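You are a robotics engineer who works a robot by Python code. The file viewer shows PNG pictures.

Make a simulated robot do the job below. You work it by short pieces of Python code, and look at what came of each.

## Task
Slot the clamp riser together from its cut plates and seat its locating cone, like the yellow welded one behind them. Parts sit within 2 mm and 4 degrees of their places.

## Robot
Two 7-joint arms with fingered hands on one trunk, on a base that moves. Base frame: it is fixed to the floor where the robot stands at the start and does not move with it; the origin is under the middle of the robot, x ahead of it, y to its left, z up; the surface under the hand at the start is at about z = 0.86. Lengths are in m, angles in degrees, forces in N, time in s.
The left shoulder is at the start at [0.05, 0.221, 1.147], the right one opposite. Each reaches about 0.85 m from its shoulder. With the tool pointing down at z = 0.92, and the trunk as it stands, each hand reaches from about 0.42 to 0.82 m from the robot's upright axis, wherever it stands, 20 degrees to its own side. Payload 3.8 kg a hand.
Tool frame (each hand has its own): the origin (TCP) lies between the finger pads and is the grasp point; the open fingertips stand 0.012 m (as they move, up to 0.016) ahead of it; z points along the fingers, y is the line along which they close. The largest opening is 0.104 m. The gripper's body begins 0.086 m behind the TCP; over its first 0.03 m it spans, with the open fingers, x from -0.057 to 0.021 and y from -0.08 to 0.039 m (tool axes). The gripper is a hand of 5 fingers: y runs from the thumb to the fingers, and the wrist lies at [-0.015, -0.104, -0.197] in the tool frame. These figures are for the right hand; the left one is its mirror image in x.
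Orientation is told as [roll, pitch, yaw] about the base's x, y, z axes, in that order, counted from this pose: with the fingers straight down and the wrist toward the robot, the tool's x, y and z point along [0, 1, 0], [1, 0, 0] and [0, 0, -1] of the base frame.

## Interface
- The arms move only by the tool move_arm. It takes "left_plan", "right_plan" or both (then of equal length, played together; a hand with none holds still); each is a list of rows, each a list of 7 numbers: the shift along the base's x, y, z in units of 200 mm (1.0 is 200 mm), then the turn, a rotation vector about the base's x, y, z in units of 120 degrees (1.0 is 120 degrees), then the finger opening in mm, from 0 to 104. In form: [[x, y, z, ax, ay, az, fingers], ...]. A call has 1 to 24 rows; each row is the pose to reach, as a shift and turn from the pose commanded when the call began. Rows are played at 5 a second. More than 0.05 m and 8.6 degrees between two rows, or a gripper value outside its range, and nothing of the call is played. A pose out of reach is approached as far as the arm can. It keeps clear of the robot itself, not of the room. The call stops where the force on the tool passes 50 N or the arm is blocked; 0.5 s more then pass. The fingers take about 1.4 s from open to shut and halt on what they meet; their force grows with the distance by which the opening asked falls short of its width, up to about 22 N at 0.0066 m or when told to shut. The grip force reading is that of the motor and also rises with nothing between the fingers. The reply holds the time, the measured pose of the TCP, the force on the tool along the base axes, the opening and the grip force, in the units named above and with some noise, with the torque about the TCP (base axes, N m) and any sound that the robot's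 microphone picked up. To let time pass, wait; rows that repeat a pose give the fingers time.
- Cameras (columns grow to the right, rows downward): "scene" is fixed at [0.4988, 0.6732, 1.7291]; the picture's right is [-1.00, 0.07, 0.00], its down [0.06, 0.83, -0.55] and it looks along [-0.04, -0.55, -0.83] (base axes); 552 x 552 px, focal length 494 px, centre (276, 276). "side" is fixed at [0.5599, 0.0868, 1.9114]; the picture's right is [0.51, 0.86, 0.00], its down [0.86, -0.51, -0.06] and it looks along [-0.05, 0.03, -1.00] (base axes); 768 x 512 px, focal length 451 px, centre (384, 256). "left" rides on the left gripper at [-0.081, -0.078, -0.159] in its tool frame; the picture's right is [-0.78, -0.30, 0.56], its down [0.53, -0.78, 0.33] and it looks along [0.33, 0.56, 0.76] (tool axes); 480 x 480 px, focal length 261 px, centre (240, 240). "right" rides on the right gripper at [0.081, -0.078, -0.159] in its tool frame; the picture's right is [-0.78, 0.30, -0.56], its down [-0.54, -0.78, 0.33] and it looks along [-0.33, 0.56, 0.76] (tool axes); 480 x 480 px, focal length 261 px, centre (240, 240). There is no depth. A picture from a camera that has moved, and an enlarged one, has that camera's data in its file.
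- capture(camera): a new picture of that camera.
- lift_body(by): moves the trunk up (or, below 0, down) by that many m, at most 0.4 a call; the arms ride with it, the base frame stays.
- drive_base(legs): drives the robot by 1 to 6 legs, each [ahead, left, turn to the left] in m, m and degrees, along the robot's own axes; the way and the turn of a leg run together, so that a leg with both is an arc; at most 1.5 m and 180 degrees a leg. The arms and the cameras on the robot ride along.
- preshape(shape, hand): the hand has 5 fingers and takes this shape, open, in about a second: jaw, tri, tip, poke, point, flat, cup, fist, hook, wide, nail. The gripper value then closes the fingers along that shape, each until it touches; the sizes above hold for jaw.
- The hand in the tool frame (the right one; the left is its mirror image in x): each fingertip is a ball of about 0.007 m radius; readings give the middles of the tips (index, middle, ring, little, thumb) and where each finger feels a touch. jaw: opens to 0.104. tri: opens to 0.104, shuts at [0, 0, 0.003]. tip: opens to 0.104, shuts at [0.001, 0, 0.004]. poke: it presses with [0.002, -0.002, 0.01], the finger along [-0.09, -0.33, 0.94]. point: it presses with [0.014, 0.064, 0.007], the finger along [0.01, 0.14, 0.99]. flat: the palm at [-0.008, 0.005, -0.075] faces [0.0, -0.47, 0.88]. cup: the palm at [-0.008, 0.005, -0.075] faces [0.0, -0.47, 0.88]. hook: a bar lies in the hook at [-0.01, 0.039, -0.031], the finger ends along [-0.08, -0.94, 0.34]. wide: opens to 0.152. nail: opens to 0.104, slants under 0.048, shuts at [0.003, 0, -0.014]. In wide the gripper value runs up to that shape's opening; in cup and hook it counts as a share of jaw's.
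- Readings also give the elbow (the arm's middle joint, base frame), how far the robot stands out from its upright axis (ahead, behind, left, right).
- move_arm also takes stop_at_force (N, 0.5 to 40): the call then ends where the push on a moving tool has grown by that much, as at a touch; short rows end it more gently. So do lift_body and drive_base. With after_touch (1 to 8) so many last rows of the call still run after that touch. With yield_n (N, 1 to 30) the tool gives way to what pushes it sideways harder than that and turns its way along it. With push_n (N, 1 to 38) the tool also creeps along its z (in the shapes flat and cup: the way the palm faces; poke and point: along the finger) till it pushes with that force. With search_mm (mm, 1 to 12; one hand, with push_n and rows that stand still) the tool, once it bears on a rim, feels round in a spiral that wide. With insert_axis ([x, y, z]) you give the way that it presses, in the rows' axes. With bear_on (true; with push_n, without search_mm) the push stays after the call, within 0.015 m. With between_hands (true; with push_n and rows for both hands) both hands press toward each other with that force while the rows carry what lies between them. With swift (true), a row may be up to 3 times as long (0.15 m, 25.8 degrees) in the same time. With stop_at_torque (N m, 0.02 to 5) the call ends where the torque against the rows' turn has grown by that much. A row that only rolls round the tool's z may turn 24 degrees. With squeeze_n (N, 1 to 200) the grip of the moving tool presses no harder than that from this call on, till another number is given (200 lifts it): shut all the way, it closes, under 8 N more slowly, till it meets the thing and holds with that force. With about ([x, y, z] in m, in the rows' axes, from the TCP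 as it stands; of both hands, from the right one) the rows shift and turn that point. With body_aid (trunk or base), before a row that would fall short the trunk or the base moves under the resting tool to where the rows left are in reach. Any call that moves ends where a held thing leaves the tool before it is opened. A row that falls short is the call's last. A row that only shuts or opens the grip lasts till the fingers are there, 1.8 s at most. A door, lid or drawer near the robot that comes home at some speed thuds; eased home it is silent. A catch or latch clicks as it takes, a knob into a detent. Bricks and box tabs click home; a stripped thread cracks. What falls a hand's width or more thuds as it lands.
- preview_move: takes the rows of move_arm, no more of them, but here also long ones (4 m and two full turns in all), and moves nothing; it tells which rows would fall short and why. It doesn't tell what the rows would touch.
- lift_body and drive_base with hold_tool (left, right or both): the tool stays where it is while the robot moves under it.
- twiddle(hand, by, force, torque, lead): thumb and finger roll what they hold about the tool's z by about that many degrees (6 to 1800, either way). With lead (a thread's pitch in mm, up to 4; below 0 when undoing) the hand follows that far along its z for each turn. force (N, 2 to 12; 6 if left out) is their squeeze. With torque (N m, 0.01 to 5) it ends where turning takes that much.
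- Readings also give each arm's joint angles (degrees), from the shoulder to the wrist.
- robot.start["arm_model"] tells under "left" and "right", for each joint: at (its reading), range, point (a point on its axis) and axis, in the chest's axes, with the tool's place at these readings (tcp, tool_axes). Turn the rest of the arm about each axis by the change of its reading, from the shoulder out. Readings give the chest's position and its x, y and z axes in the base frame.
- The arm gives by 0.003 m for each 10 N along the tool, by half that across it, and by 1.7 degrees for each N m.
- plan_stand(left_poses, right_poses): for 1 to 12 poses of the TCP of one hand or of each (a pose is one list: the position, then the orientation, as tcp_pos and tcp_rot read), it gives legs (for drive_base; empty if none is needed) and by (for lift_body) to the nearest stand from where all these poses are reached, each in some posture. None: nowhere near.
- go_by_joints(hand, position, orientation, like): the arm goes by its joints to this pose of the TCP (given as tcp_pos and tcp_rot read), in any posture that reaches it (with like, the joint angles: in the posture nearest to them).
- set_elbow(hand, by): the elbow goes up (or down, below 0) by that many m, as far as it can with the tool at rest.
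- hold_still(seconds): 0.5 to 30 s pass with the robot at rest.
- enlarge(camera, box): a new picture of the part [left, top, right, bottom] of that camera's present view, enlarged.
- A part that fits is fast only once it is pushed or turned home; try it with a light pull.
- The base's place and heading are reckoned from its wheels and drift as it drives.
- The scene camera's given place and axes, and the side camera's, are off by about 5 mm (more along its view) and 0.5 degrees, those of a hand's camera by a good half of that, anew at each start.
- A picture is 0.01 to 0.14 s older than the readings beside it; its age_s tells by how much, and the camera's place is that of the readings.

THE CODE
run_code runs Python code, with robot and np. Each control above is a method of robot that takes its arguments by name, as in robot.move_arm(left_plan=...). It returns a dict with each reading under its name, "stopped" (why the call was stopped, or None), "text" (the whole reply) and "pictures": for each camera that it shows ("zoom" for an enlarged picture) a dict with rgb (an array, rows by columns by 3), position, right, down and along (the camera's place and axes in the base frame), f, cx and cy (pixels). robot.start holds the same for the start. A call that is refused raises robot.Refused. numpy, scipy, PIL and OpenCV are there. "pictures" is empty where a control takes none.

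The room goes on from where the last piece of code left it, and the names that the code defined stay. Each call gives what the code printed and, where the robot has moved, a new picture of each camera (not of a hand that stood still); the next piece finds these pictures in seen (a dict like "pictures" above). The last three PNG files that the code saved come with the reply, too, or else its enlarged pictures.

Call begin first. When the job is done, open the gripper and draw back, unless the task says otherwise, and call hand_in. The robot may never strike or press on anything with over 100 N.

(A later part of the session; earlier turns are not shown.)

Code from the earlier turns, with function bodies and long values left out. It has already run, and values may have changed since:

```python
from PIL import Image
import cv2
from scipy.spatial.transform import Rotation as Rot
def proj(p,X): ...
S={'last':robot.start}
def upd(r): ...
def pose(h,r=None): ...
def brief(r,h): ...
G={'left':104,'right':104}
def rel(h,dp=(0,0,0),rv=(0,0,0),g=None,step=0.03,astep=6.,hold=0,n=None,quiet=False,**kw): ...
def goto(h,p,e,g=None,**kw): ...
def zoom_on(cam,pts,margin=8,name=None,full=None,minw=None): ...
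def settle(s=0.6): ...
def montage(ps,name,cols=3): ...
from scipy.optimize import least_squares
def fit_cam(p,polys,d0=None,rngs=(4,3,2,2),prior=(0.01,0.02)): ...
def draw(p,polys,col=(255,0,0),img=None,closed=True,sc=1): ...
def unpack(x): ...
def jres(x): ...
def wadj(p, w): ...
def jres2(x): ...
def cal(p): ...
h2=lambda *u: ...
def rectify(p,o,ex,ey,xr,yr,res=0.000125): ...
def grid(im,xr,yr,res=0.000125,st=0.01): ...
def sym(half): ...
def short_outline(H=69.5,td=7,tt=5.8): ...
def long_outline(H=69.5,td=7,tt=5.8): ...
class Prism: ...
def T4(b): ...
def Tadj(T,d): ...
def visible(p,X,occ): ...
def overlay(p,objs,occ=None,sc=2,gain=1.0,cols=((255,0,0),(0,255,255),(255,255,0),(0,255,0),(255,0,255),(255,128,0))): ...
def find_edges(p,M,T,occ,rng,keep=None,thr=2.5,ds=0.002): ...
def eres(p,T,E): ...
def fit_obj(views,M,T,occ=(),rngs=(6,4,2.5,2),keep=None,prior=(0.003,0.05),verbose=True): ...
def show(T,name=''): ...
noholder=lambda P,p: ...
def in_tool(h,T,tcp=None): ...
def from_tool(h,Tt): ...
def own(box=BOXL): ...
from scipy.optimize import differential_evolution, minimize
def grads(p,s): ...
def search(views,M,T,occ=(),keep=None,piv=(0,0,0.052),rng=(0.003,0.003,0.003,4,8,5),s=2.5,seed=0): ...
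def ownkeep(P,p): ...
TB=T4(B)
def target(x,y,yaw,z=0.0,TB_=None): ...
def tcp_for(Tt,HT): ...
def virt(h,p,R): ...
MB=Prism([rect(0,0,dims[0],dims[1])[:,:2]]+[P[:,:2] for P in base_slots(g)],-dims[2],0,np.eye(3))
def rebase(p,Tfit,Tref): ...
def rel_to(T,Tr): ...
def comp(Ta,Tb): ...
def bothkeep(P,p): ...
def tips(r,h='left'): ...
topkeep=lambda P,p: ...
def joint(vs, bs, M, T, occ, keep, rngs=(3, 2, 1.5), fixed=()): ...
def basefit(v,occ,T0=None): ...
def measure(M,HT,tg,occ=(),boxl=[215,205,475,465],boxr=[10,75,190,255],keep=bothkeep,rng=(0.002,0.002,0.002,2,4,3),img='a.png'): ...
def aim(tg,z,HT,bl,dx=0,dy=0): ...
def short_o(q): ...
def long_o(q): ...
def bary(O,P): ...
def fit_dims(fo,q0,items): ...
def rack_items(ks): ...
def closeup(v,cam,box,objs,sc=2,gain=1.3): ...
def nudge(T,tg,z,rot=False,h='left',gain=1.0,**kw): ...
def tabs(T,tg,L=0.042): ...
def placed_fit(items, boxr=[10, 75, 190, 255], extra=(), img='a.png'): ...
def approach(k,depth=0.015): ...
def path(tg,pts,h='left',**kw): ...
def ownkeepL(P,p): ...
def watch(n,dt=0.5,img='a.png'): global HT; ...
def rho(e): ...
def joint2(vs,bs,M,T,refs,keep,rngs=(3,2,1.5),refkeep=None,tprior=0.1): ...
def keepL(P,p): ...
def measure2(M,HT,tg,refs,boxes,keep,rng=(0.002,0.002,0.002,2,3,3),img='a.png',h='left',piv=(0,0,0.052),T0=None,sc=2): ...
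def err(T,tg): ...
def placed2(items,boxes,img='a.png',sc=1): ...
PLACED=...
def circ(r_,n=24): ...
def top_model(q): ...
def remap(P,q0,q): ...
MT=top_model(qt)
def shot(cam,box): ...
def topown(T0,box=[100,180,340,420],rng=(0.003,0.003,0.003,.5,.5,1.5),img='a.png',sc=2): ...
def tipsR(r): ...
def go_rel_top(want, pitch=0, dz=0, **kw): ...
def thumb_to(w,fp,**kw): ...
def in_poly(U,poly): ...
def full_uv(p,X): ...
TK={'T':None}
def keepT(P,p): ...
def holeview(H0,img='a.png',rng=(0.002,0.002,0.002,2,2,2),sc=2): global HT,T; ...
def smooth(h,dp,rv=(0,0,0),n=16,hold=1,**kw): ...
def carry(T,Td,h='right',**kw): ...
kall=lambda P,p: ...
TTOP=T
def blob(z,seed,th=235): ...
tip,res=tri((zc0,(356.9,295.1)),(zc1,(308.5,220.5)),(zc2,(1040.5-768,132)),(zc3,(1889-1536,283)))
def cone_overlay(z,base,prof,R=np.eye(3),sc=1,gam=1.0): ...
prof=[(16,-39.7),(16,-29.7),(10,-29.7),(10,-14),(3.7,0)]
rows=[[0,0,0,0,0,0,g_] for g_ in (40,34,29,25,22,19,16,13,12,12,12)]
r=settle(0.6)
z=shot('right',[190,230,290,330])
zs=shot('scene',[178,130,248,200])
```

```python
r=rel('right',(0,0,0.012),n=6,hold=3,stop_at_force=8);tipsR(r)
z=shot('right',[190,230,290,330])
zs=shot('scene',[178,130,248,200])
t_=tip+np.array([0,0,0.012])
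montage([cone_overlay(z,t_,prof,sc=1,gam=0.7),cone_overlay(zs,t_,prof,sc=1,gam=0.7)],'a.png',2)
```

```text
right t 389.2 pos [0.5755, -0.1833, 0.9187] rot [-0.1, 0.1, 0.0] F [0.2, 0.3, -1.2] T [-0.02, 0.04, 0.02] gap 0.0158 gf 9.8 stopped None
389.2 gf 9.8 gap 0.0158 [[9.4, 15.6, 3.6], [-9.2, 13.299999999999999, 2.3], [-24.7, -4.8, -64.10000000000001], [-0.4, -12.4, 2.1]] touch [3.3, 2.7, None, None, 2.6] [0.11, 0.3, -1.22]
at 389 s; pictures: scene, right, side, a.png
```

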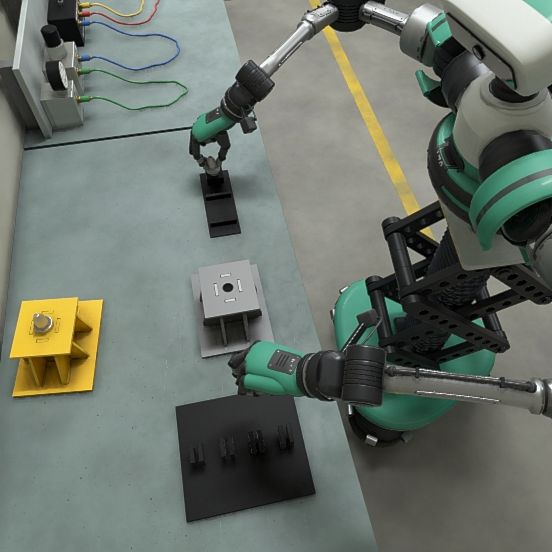

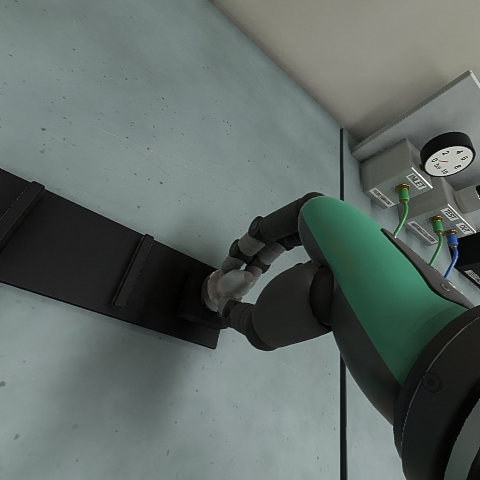

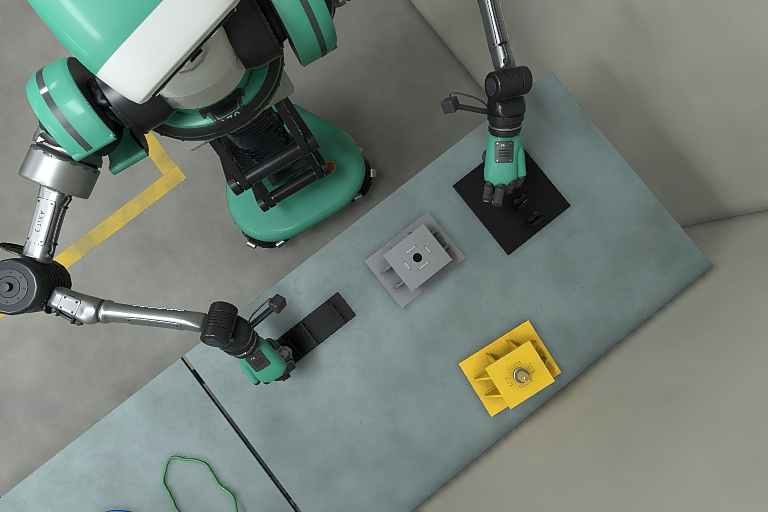

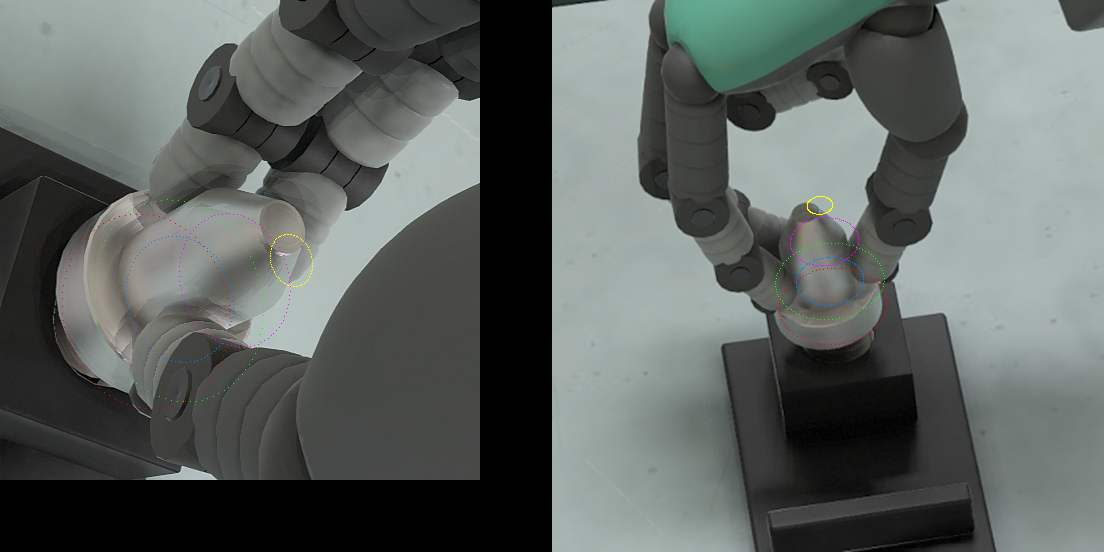

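```python
PROF=np.array([(3.9,0),(10,-14),(10,-29.7),(16,-29.7),(16,-39.7)])*1e-3
SH={'len':0.0,'r':0.010}
def cone_pts(c,n=48):
    # c: camera position in the cone frame (origin tip, z up). returns points, tangents
    prof=[tuple(p) for p in PROF]
    if SH['len']>0: prof+=[(SH['r'],PROF[-1,1]),(SH['r'],PROF[-1,1]-SH['len'])]
    prof=np.array(prof)
    a=np.arange(n)*2*np.pi/n;P=[];D=[]
    rims=[0,2,3,4]+([6] if SH['len']>0 else [])
    for k in rims:
        r_,h_=prof[k];aa=a[::2] if k==0 else a
        P.append(np.c_[r_*np.cos(aa),r_*np.sin(aa),np.full(len(aa),h_)]);D.append(np.c_[-np.sin(aa),np.cos(aa),0*aa])
    rho=np.hypot(c[0],c[1]);ph=np.arctan2(c[1],c[0])
    for k in [0,1,3]+([5] if SH['len']>0 else []):
        (r0,h0),(r1,h1)=prof[k],prof[k+1];s=(r1-r0)/(h0-h1)
        q=(r0-s*(c[2]-h0))/rho
        if abs(q)>=1:continue
        for sg in(1,-1):
            th=ph+sg*np.arccos(q);m=max(3,int(abs(h0-h1)/0.0015));t=(np.arange(m)+.5)/m
            A=np.array([r0*np.cos(th),r0*np.sin(th),h0]);B_=np.array([r1*np.cos(th),r1*np.sin(th),h1])
            P.append(A+t[:,None]*(B_-A));D.append(np.tile((B_-A)/np.linalg.norm(B_-A),(m,1)))
    P=np.vstack(P);D=np.vstack(D)
    d=c-P;d/=np.linalg.norm(d,axis=1)[:,None];s=np.arange(0.0012,0.07,0.0008)
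    Q=P[:,None]+s[None,:,None]*d[:,None];hh=-Q[...,2]
    hs=-prof[:,1]+np.arange(len(prof))*1e-7
    rr=np.interp(hh,hs,prof[:,0],left=-1,right=-1)
    vis=~(np.hypot(Q[...,0],Q[...,1])<rr-0.0003).any(1)
    return P[vis],D[vis]
def cone_fit(views,Tc,rng=(0.004,0.004,0.003,10,10),piv=(0,0,-0.022),s=2.0,seed=0,masks=None):
    piv=np.array(piv)
    for it in range(2):
        sets=[]
        for p in views:
            P,D=cone_pts(Tc[0].T@(np.array(p['position'])-Tc[1]));sets.append((p,P,D,grads(p,s if it==0 else 1.3)))
        def mk(x):
            R=Rot.from_rotvec(np.radians([x[3],x[4],0])).as_matrix();return (Tc[0]@R,Tc[1]+Tc[0]@(x[:3]+piv-R@piv))
        def sc(x):
            R,t=mk(x);tot=0
            for p,P_,D_,(a,b,c) in sets:
                X=P_@R.T+t;U=proj(p,X);d=proj(p,X+D_@R.T*1e-4)-U;d/=np.linalg.norm(d,axis=1)[:,None]+1e-12
                H,W=a.shape;i=np.clip(U.astype(int),0,[W-1,H-1]);ins=(i==U.astype(int)).all(1);ix=(i[:,1],i[:,0])
                nx,ny=-d[:,1],d[:,0]
                tot+=(np.clip((a[ix]-c[ix])*(nx*nx-ny*ny)+4*b[ix]*nx*ny,0,None)*ins).sum()
            return -tot
        rg=rng if it==0 else (0.001,0.001,0.001,2,2)
        o=differential_evolution(sc,[(-r_,r_) for r_ in rg],popsize=25,maxiter=80,tol=1e-4,seed=seed,polish=False)
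        Tc=mk(o.x)
    return Tc
def cone_draw(p,Tc,sc=1,gam=0.7,extra=None):
    im=cv2.resize(np.asarray(p['rgb']),None,fx=sc,fy=sc,interpolation=cv2.INTER_CUBIC)
    im=(255*(im/255.)**gam).astype(np.uint8)
    P,D=cone_pts(Tc[0].T@(np.array(p['position'])-Tc[1]),96)
    for u in proj(p,P@Tc[0].T+Tc[1])*sc: cv2.circle(im,(int(u[0]),int(u[1])),1,(255,0,0),-1)
    if extra is not None:
        for u in proj(p,extra)*sc: cv2.circle(im,(int(u[0]),int(u[1])),1,(0,255,0),-1)
    return im
def cone_show(Tc):
    ax=Tc[0][:,2];print('tip',(Tc[1]*1000).round(1),'collar bottom',((Tc[1]-0.0397*ax)*1000).round(1),'lean x,y',np.degrees(ax[:2]).round(1))
Tc=cone_fit([z,zs],(np.eye(3),t_+np.array([0.002,0,-0.001])));cone_show(Tc)
montage([cone_draw(v,Tc,2) for v in (z,zs)],'a.png',2)
```

```text
tip [ 579.9 -180.8  934.6] collar bottom [ 576.8 -181.6  895. ] lean x,y [4.5 1.1]
at 389 s; pictures: none, as the robot has not moved
```

View /workdir/runs/start0/a.png

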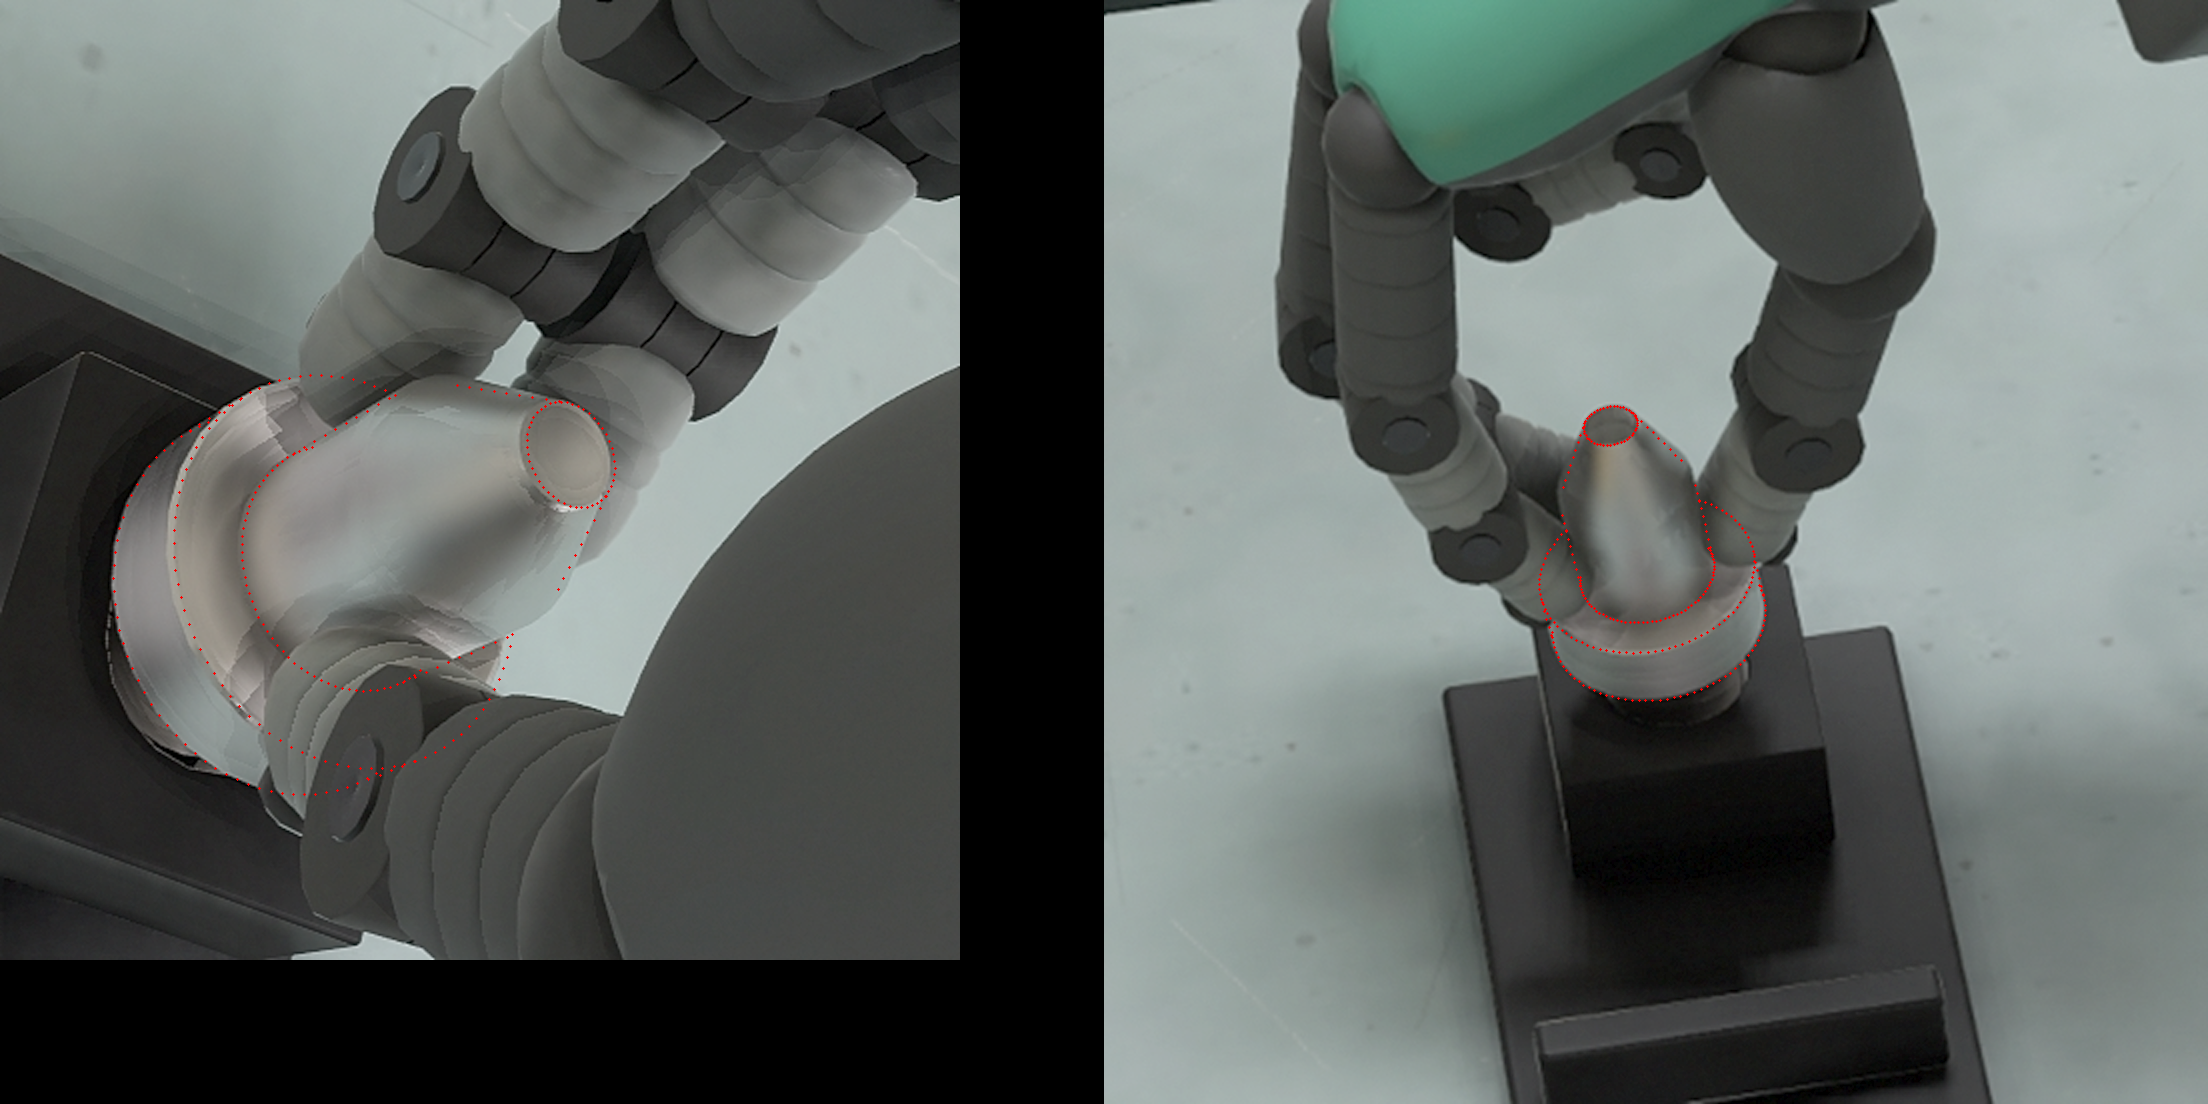

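```python
HC=in_tool('right',Tc,z['tcp'])
r=rel('right',(0,0,0.022),g=6,n=8,hold=2,stop_at_force=6);tipsR(r)
z=shot('right',[190,230,290,330])
zs=shot('scene',[178,125,248,195])
Tc=cone_fit([z,zs],from_tool('right',HC));cone_show(Tc)
montage([cone_draw(v,Tc,1) for v in (z,zs)],'c.png',2)
```

```text
right t 391.4 pos [0.5745, -0.1829, 0.9403] rot [0.0, 0.1, 0.0] F [1.0, -0.6, -0.7] T [0.0, 0.0, 0.01] gap 0.0159 gf 10.2 stopped None
391.4 gf 10.2 gap 0.0159 [[9.4, 15.6, 3.6], [-9.2, 13.299999999999999, 2.3], [-24.7, -4.8, -64.10000000000001], [-0.4, -12.4, 2.1]] touch [3.7, 2.8, None, None, 2.9] [0.29, 0.18, -1.67]
tip [ 578.9 -180.4  957.6] collar bottom [ 575.8 -181.4  918. ] lean x,y [4.4 1.4]
at 391 s; pictures: scene, right, side, c.png
```

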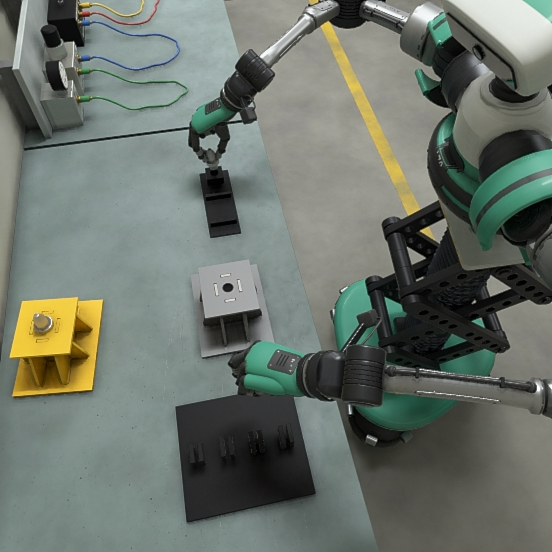

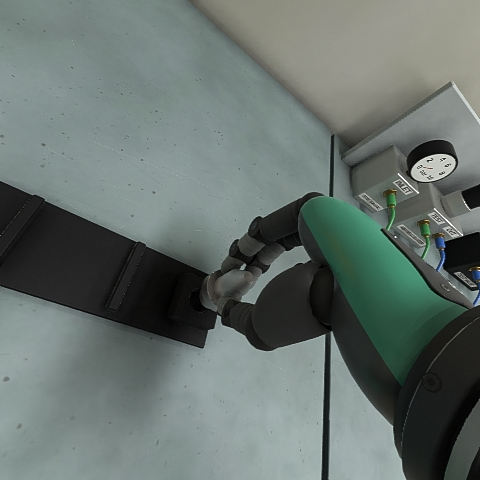

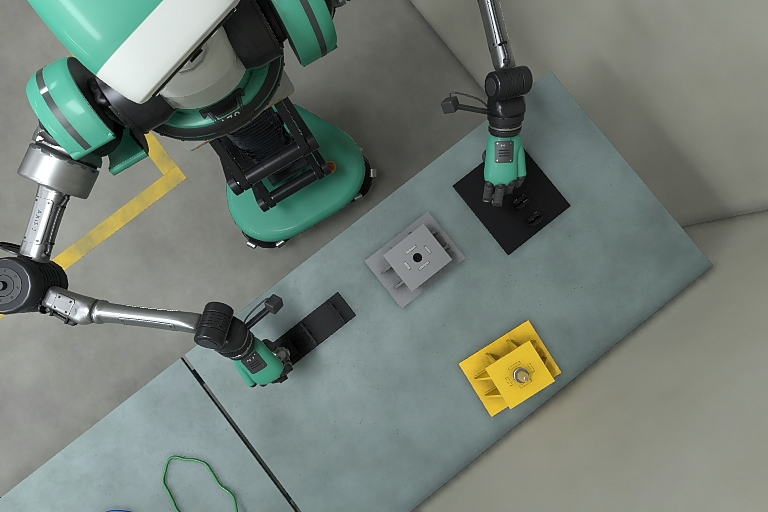

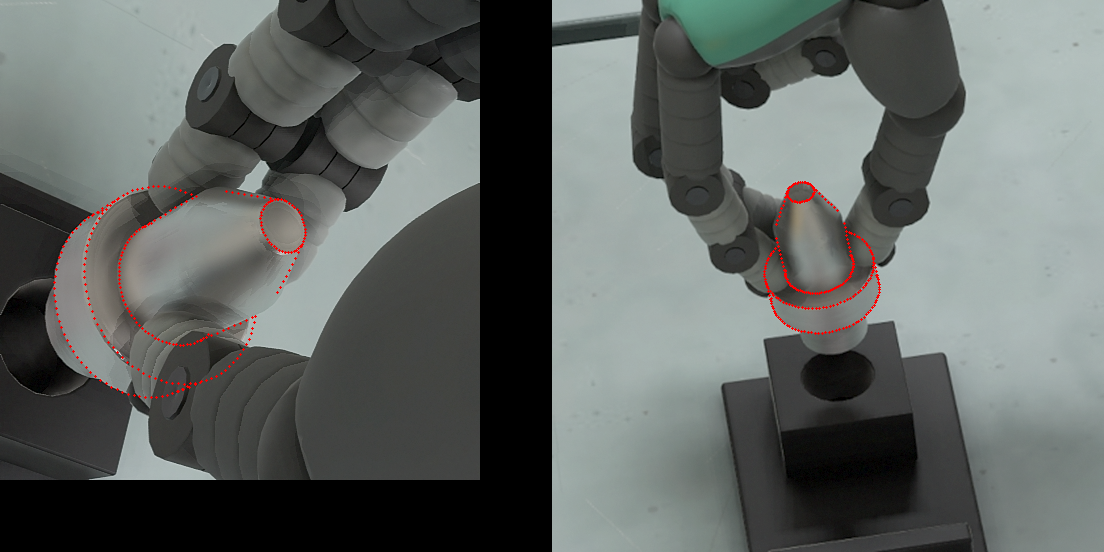

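```python
HC=in_tool('right',Tc,z['tcp'])
hole=TTOP[1]+TTOP[0]@np.array([0,0,0.0059]);print(hole)
r=smooth('right',(0,0,0.07),(1.4,-4.4,0),8,0);tipsR(r)
Tn=from_tool('right',HC);cone_show(Tn)
cb=Tn[1]-0.0397*Tn[0][:,2]
r=smooth('right',(hole[0]-cb[0],hole[1]-cb[1],0),(0,0,0),22,2);tipsR(r)
Tn=from_tool('right',HC);cone_show(Tn)
```

```text
[0.5472 0.179  0.9421]
right t 393.4 pos [0.5759, -0.1844, 1.0081] rot [1.3, -4.5, 0.0] F [-0.4, 0.1, -1.7] T [0.02, -0.02, 0.02] gap 0.016 gf 10.2 stopped None
393.4 gf 10.2 gap 0.016 [[7.9, 15.7, 4.3], [-9.2, 13.299999999999999, 2.3], [-24.7, -4.8, -64.10000000000001], [-0.4, -12.4, 2.1]] touch [3.8, 2.8, None, None, 3.5] None
tip [ 578.6 -181.7 1027. ] collar bottom [ 578.7 -181.8  987.3] lean x,y [-0.1  0.1]
right t 398.2 pos [0.5438, 0.1787, 1.0093] rot [1.2, -4.5, 0.0] F [0.0, 0.1, -1.4] T [-0.01, 0.0, -0.04] gap 0.0156 gf 9.8 stopped None
398.2 gf 9.8 gap 0.0156 [[8.9, 14.9, 4.3], [-9.6, 13.299999999999999, 3.0], [-24.7, -4.8, -64.10000000000001], [1.2, -13.0, 2.1]] touch [4.4, 4.2, None, None, 3.0] [-0.41, -0.21, -1.64]
tip [ 546.5  181.4 1028.2] collar bottom [546.6 181.3 988.5] lean x,y [-0.1  0.2]
at 398 s; pictures: scene, right, side
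```

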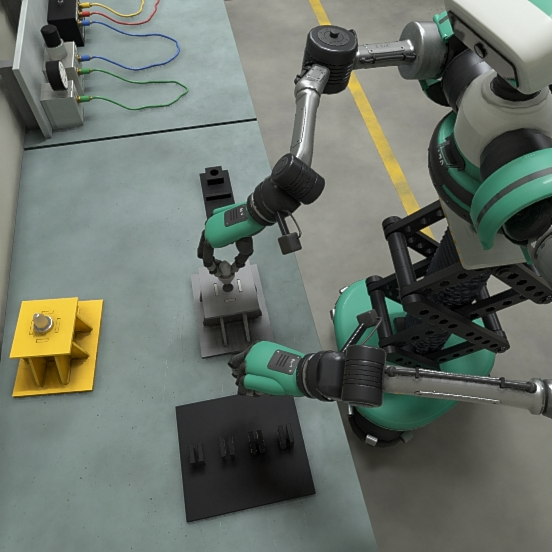

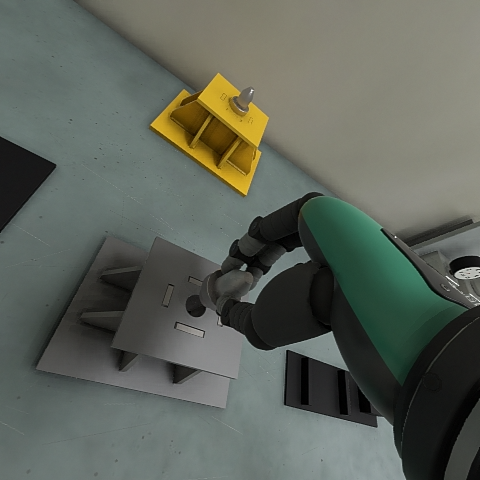

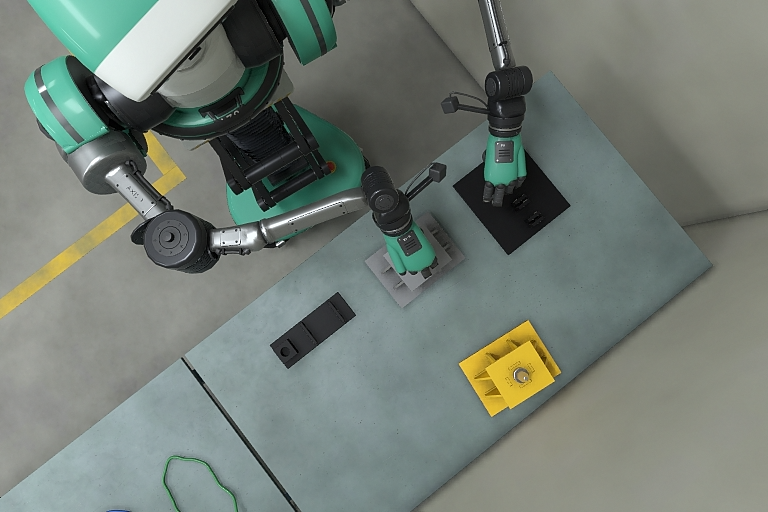

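```python
r=rel('right',(0.0005,-0.0015,-0.022),n=5,hold=3,stop_at_force=3);tipsR(r)
SH['len']=0.014
def tight(cam,Tc,m=4):
    pts=[Tc[1]+Tc[0]@np.array([x,y,h_]) for x in(-.018,.018) for y in(-.018,.018) for h_ in(0.003,-0.058)]
    z=zoom_on(cam,pts,m,minw=40)
    return shot(cam,z['box'])
ring=np.c_[circ(0.0104,60),np.full(60,0.0059)]@TTOP[0].T+TTOP[1]
def cone_measure(T0,img='c.png',sc=1,rng=(0.003,0.003,0.003,6,6),wide=None):
    global HC
    wide=wide or [('right',[0,205,275,480]),('left',[295,10,480,240]),('scene',[180,250,290,360])]
    ws=[]
    for cam,box in wide:
        v=shot(cam,box);b=basefit(v,[(MT,TTOP)]+PLACED)
        w=rebase(v,b,TB);t=fit_obj([w],MT,TTOP,rngs=(3,2),prior=(0.001,0.005),verbose=False)
        print(cam,'top resid',(err(t,TTOP)[0]).round(2))
        zt=tight(cam,T0);ws.append(rebase(zt,b,TB))
        if cam=='right':br,tcp=b,zt['tcp']
    Tc=cone_fit(ws,T0,rng=rng)
    HC=in_tool('right',comp(br,rel_to(Tc,TB)),tcp)
    ax=Tc[0][:,2];sb=Tc[1]-(0.0397+SH['len'])*ax
    print('shank end - hole',((sb-hole)*1000).round(2),'collar bottom - hole',((Tc[1]-0.0397*ax-hole)*1000).round(2),'lean',np.degrees(ax[:2]).round(1))
    montage([cone_draw(v,Tc,sc,extra=ring) for v in ws],img,3);S['cv']=ws
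    return Tc
Tc=cone_measure(from_tool('right',HC))
```

```text
right t 400.0 pos [0.5446, 0.1763, 0.9876] rot [1.2, -4.5, 0.0] F [-0.2, 0.7, -1.6] T [0.04, -0.02, 0.0] gap 0.0155 gf 10.1 stopped None
400.0 gf 10.1 gap 0.0155 [[8.9, 14.9, 4.3], [-9.6, 13.299999999999999, 3.0], [-24.7, -4.8, -64.10000000000001], [0.6, -13.100000000000001, 1.4]] touch [3.1, 2.7, None, None, 3.3] [0.0, -0.23, -1.32]
right top resid [ 0.25 -1.65 -2.9 ]
left top resid [ 0.23 -0.41 -0.59]
scene top resid [0.   0.48 0.42]
shank end - hole [-0.74  0.14  8.55] collar bottom - hole [-0.56 -0.47 22.53] lean [ 0.8 -2.5]
at 400 s; pictures: scene, right, side, c.png
```

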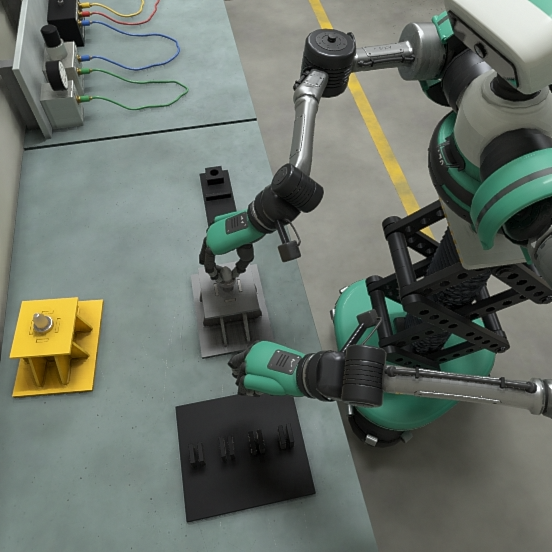

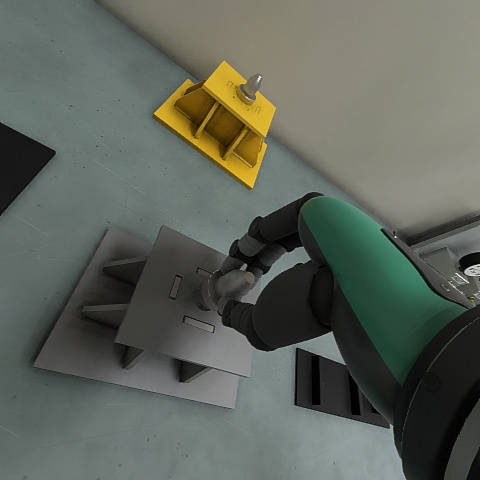

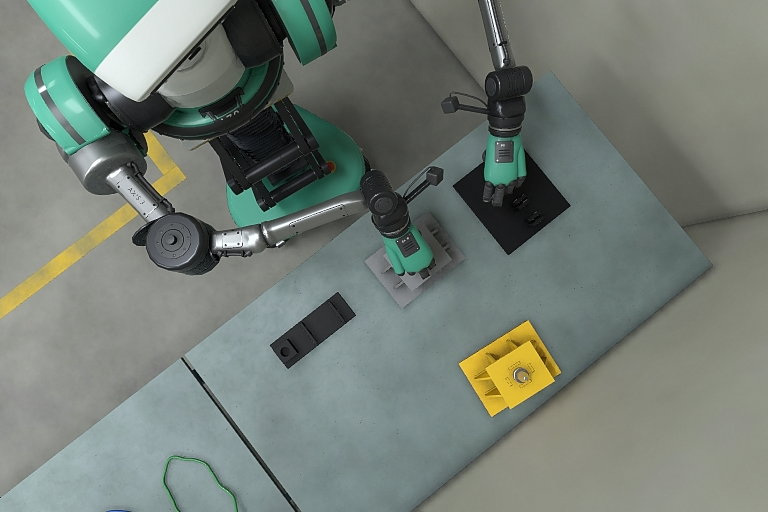

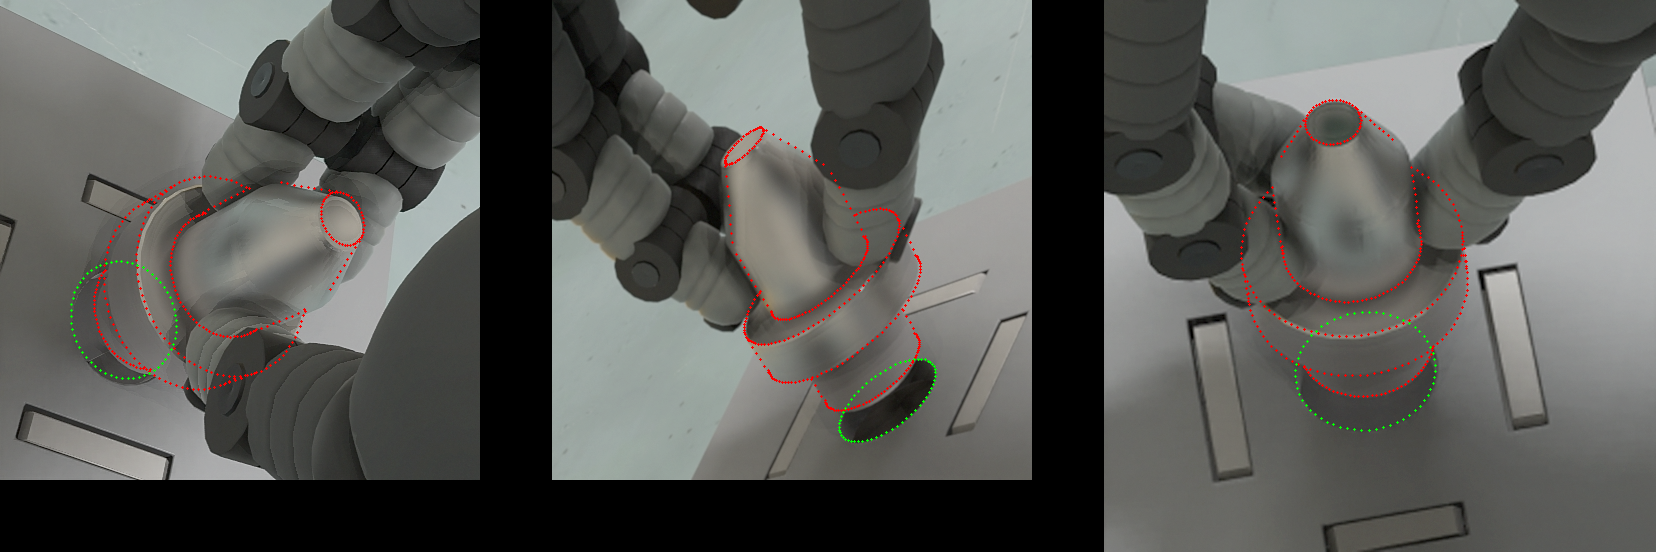

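```python
vt=S['cv'][1]
Image.fromarray(cone_draw(vt,Tc,2,gam=1.0)).save('d.png')
```

```text
at 400 s; pictures: d.png
```

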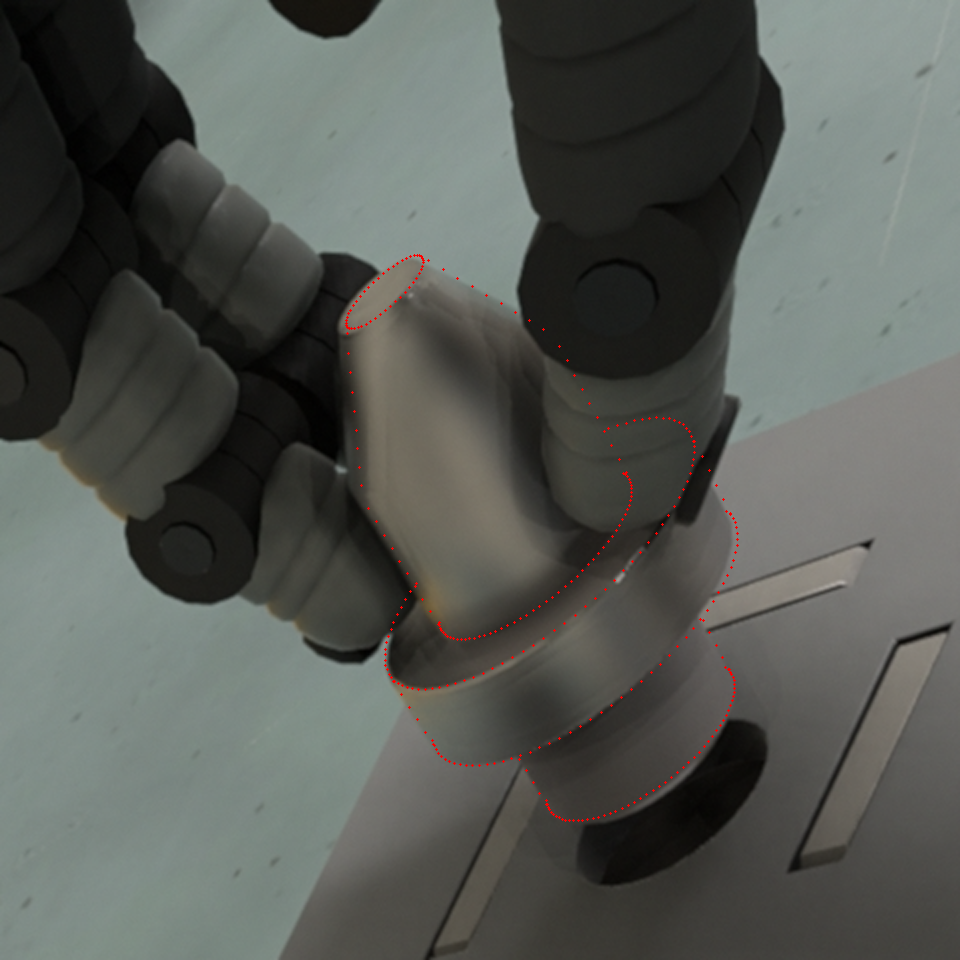

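```python
SH['len']=0.0145
RT=rel_to(TTOP,TB)
def regview(v):
    kp=(lambda P,p:keepT(P,p))
    TK['T']=TTOP
    t=search([v],MT,TTOP,[(MB,TB)],keep=kp,piv=(0,0,0),rng=(0.004,0.004,0.004,0.3,0.3,0.6),s=2)
    b=(t[0]@RT[0].T,t[1]-t[0]@RT[0].T@RT[1]);d=np.zeros(6);pr=np.array([.003]*3+[.001,.001,.01])
    for rng in (5,3,2):
        bb=Tadj(b,d);tt=comp(bb,RT);occ=[(M_,comp(bb,rel_to(T_,TB))) for M_,T_ in PLACED]
        E1=find_edges(v,MB,bb,occ+[(MT,tt)],rng,topkeep);E2=find_edges(v,MT,tt,[],rng,kp)
        s=least_squares(lambda x:np.concatenate([eres(v,Tadj(b,x),E1),eres(v,comp(Tadj(b,x),RT),E2),x/pr]),d,loss='cauchy',f_scale=0.5,x_scale=[1e-3]*3+[1e-2]*3);d=s.x
    bb=Tadj(b,d)
    print(v['cam'],'reg',len(E1),np.median(abs(eres(v,bb,E1))).round(2),len(E2),np.median(abs(eres(v,comp(bb,RT),E2))).round(2),((bb[1]-TB[1])*1000).round(1))
    return bb
def cone_measure(T0,img='c.png',sc=1,rng=(0.003,0.003,0.003,6,6),wide=None):
    global HC
    wide=wide or [('right',[0,205,275,480]),('left',[295,10,480,240]),('scene',[180,250,290,360])]
    ws=[]
    for cam,box in wide:
        v=shot(cam,box);b=regview(v)
        zt=tight(cam,T0);ws.append(rebase(zt,b,TB))
        if cam=='right':br,tcp=b,zt['tcp']
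    Tc=cone_fit(ws,T0,rng=rng)
    HC=in_tool('right',comp(br,rel_to(Tc,TB)),tcp)
    ax=Tc[0][:,2];sb=Tc[1]-(0.0397+SH['len'])*ax
    print('shank end - hole',((sb-hole)*1000).round(2),'collar bottom - hole',((Tc[1]-0.0397*ax-hole)*1000).round(2),'lean',np.degrees(ax[:2]).round(1))
    montage([cone_draw(v,Tc,sc,extra=ring) for v in ws],img,3);S['cv']=ws
    return Tc
Tc=cone_measure(Tc,img='e.png')
```

```text
right reg 236 0.08 366 0.25 [-1.1 -0.   1.4]
left reg 162 0.09 454 0.25 [-1.2 -1.   0.6]
scene reg 298 0.13 409 0.26 [0.1 0.6 0.8]
shank end - hole [-0.67 -0.05  8.72] collar bottom - hole [-0.49 -0.54 23.21] lean [ 0.7 -1.9]
at 400 s; pictures: e.png
```

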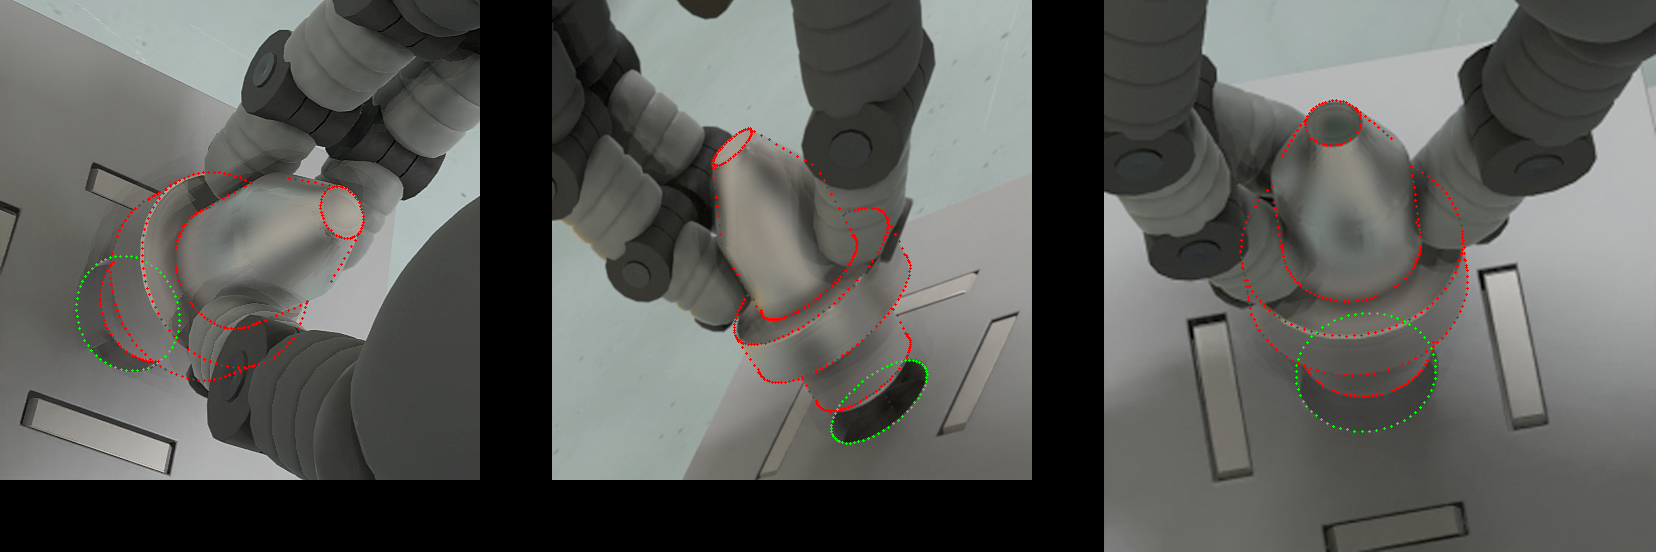

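```python
def cone_to(Tc,h_,rot=1.0,gain=1.0,**kw):
    ax=Tc[0][:,2];sb=Tc[1]-(0.0397+SH['len'])*ax
    rv=np.cross(ax,[0,0,1])*rot;Rr=Rot.from_rotvec(rv).as_matrix()
    d=hole+np.array([0,0,h_])-sb;d[:2]*=gain
    arm=pose('right')[0]-sb;dp=d+Rr@arm-arm
    print('move',dp*1000,np.degrees(rv));r=rel('right',dp,np.degrees(rv),**kw);tipsR(r);return r
r=cone_to(Tc,0.0022,rot=0.8,gain=0.8,n=4,hold=3,stop_at_force=3)
Tc=cone_measure(from_tool('right',HC),img='c.png')
```

```text
move [ 0.167  1.03  -6.486] [-1.5427 -0.5797  0.    ]
right t 401.6 pos [0.5447, 0.1771, 0.9807] rot [-0.1, -5.3, 0.1] F [-0.8, 0.7, -1.3] T [0.01, -0.01, 0.0] gap 0.0146 gf 10.1 stopped None
401.6 gf 10.1 gap 0.0146 [[10.200000000000001, 14.9, 3.0], [-9.6, 13.299999999999999, 3.0], [-24.7, -4.8, -64.10000000000001], [0.6, -13.100000000000001, 1.4]] touch [3.9, 3.3, None, None, 3.2] [-0.4, 0.26, -0.91]
right reg 233 0.07 358 0.25 [-0.3  1.   0.5]
left reg 167 0.09 430 0.24 [-1.3 -1.   0.6]
scene reg 298 0.13 392 0.29 [0.1 0.6 0.9]
shank end - hole [1.24 0.1  1.19] collar bottom - hole [ 1.01  0.14 15.68] lean [-0.9  0.2]
at 402 s; pictures: scene, right, side, c.png
```

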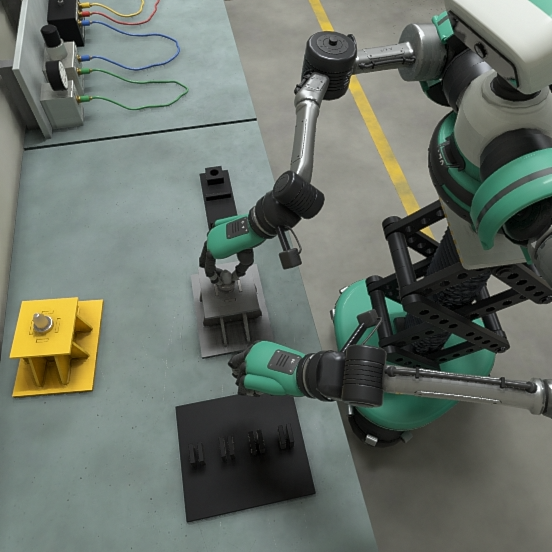

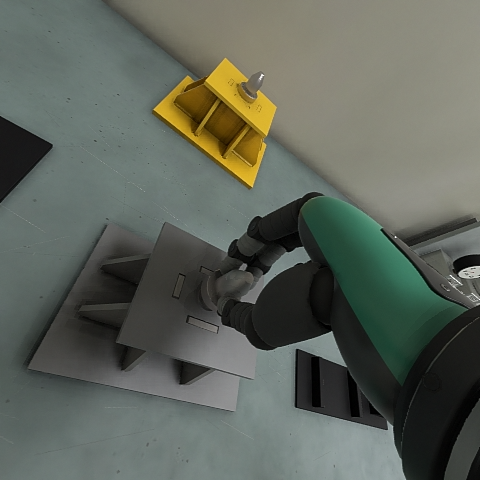

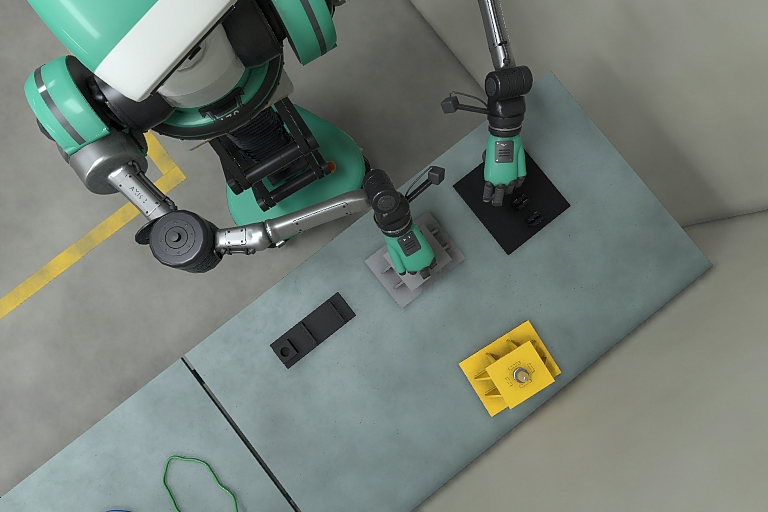

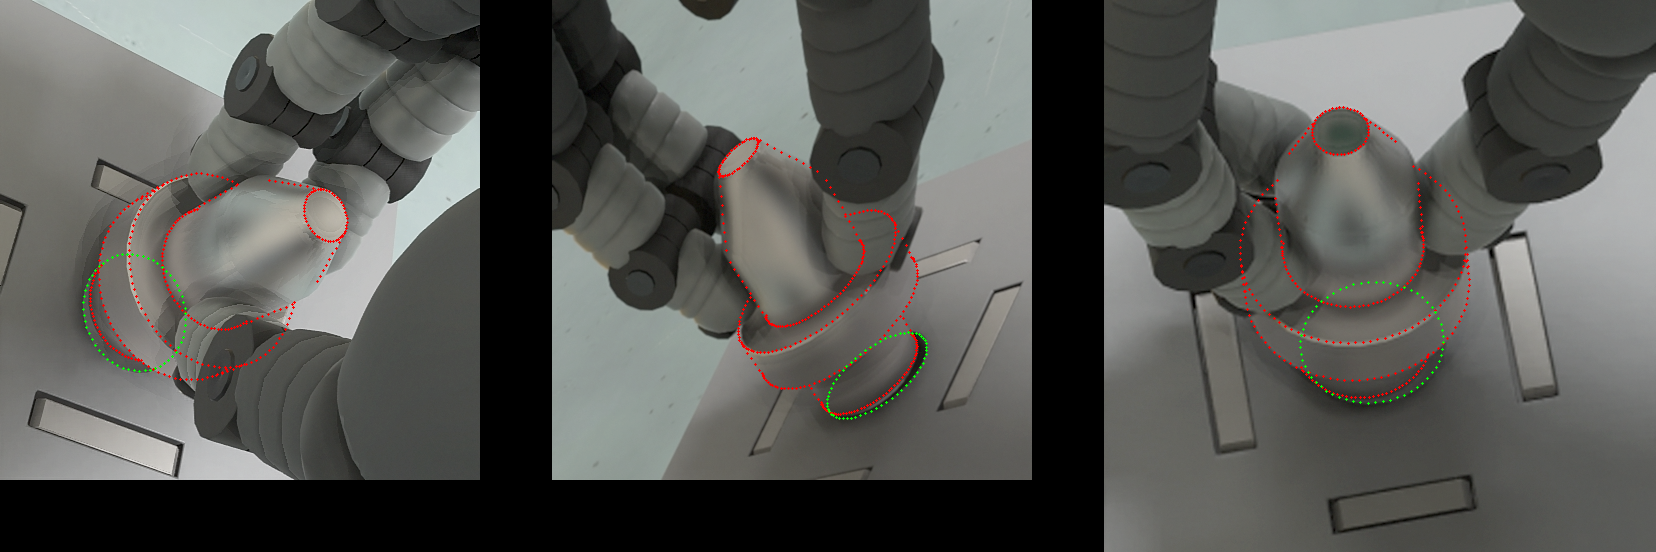

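```python
I3=(np.eye(3),np.zeros(3))
r=path(I3,[(-0.6,0,0),(-1.1,-0.1,0),(-1.1,-0.1,-0.3),(-1.1,-0.1,-1),(-1.1,-0.1,-2),(-1.1,-0.1,-3),(-1.1,-0.1,-4),(-1.1,-0.1,-5),(-1.1,-0.1,-5),(-1.1,-0.1,-5)],h='right',stop_at_force=3);tipsR(r)
Tc=cone_measure(from_tool('right',HC),img='e.png')
```

```text
right t 403.8 pos [0.5429, 0.1774, 0.9751] rot [-0.1, -5.3, 0.1] F [-0.4, 0.8, -2.0] T [-0.02, 0.01, 0.03] gap 0.0162 gf 10.0 stopped None
403.8 gf 10.0 gap 0.0162 [[7.8, 15.2, 2.7], [-8.9, 12.6, 2.7], [-24.7, -4.8, -64.10000000000001], [2.7, -12.4, 2.4]] touch [2.8, 3.5, None, None, 3.2] [-0.28, 0.09, -2.05]
right reg 227 0.08 330 0.22 [-0.7  1.8  0.2]
left reg 171 0.1 417 0.26 [-1.2 -1.   0.6]
scene reg 295 0.15 372 0.28 [0.1 0.6 0.9]
shank end - hole [-0.26 -0.34 -3.83] collar bottom - hole [-0.84 -0.24 10.66] lean [-2.3  0.4]
at 404 s; pictures: scene, right, side, e.png
```

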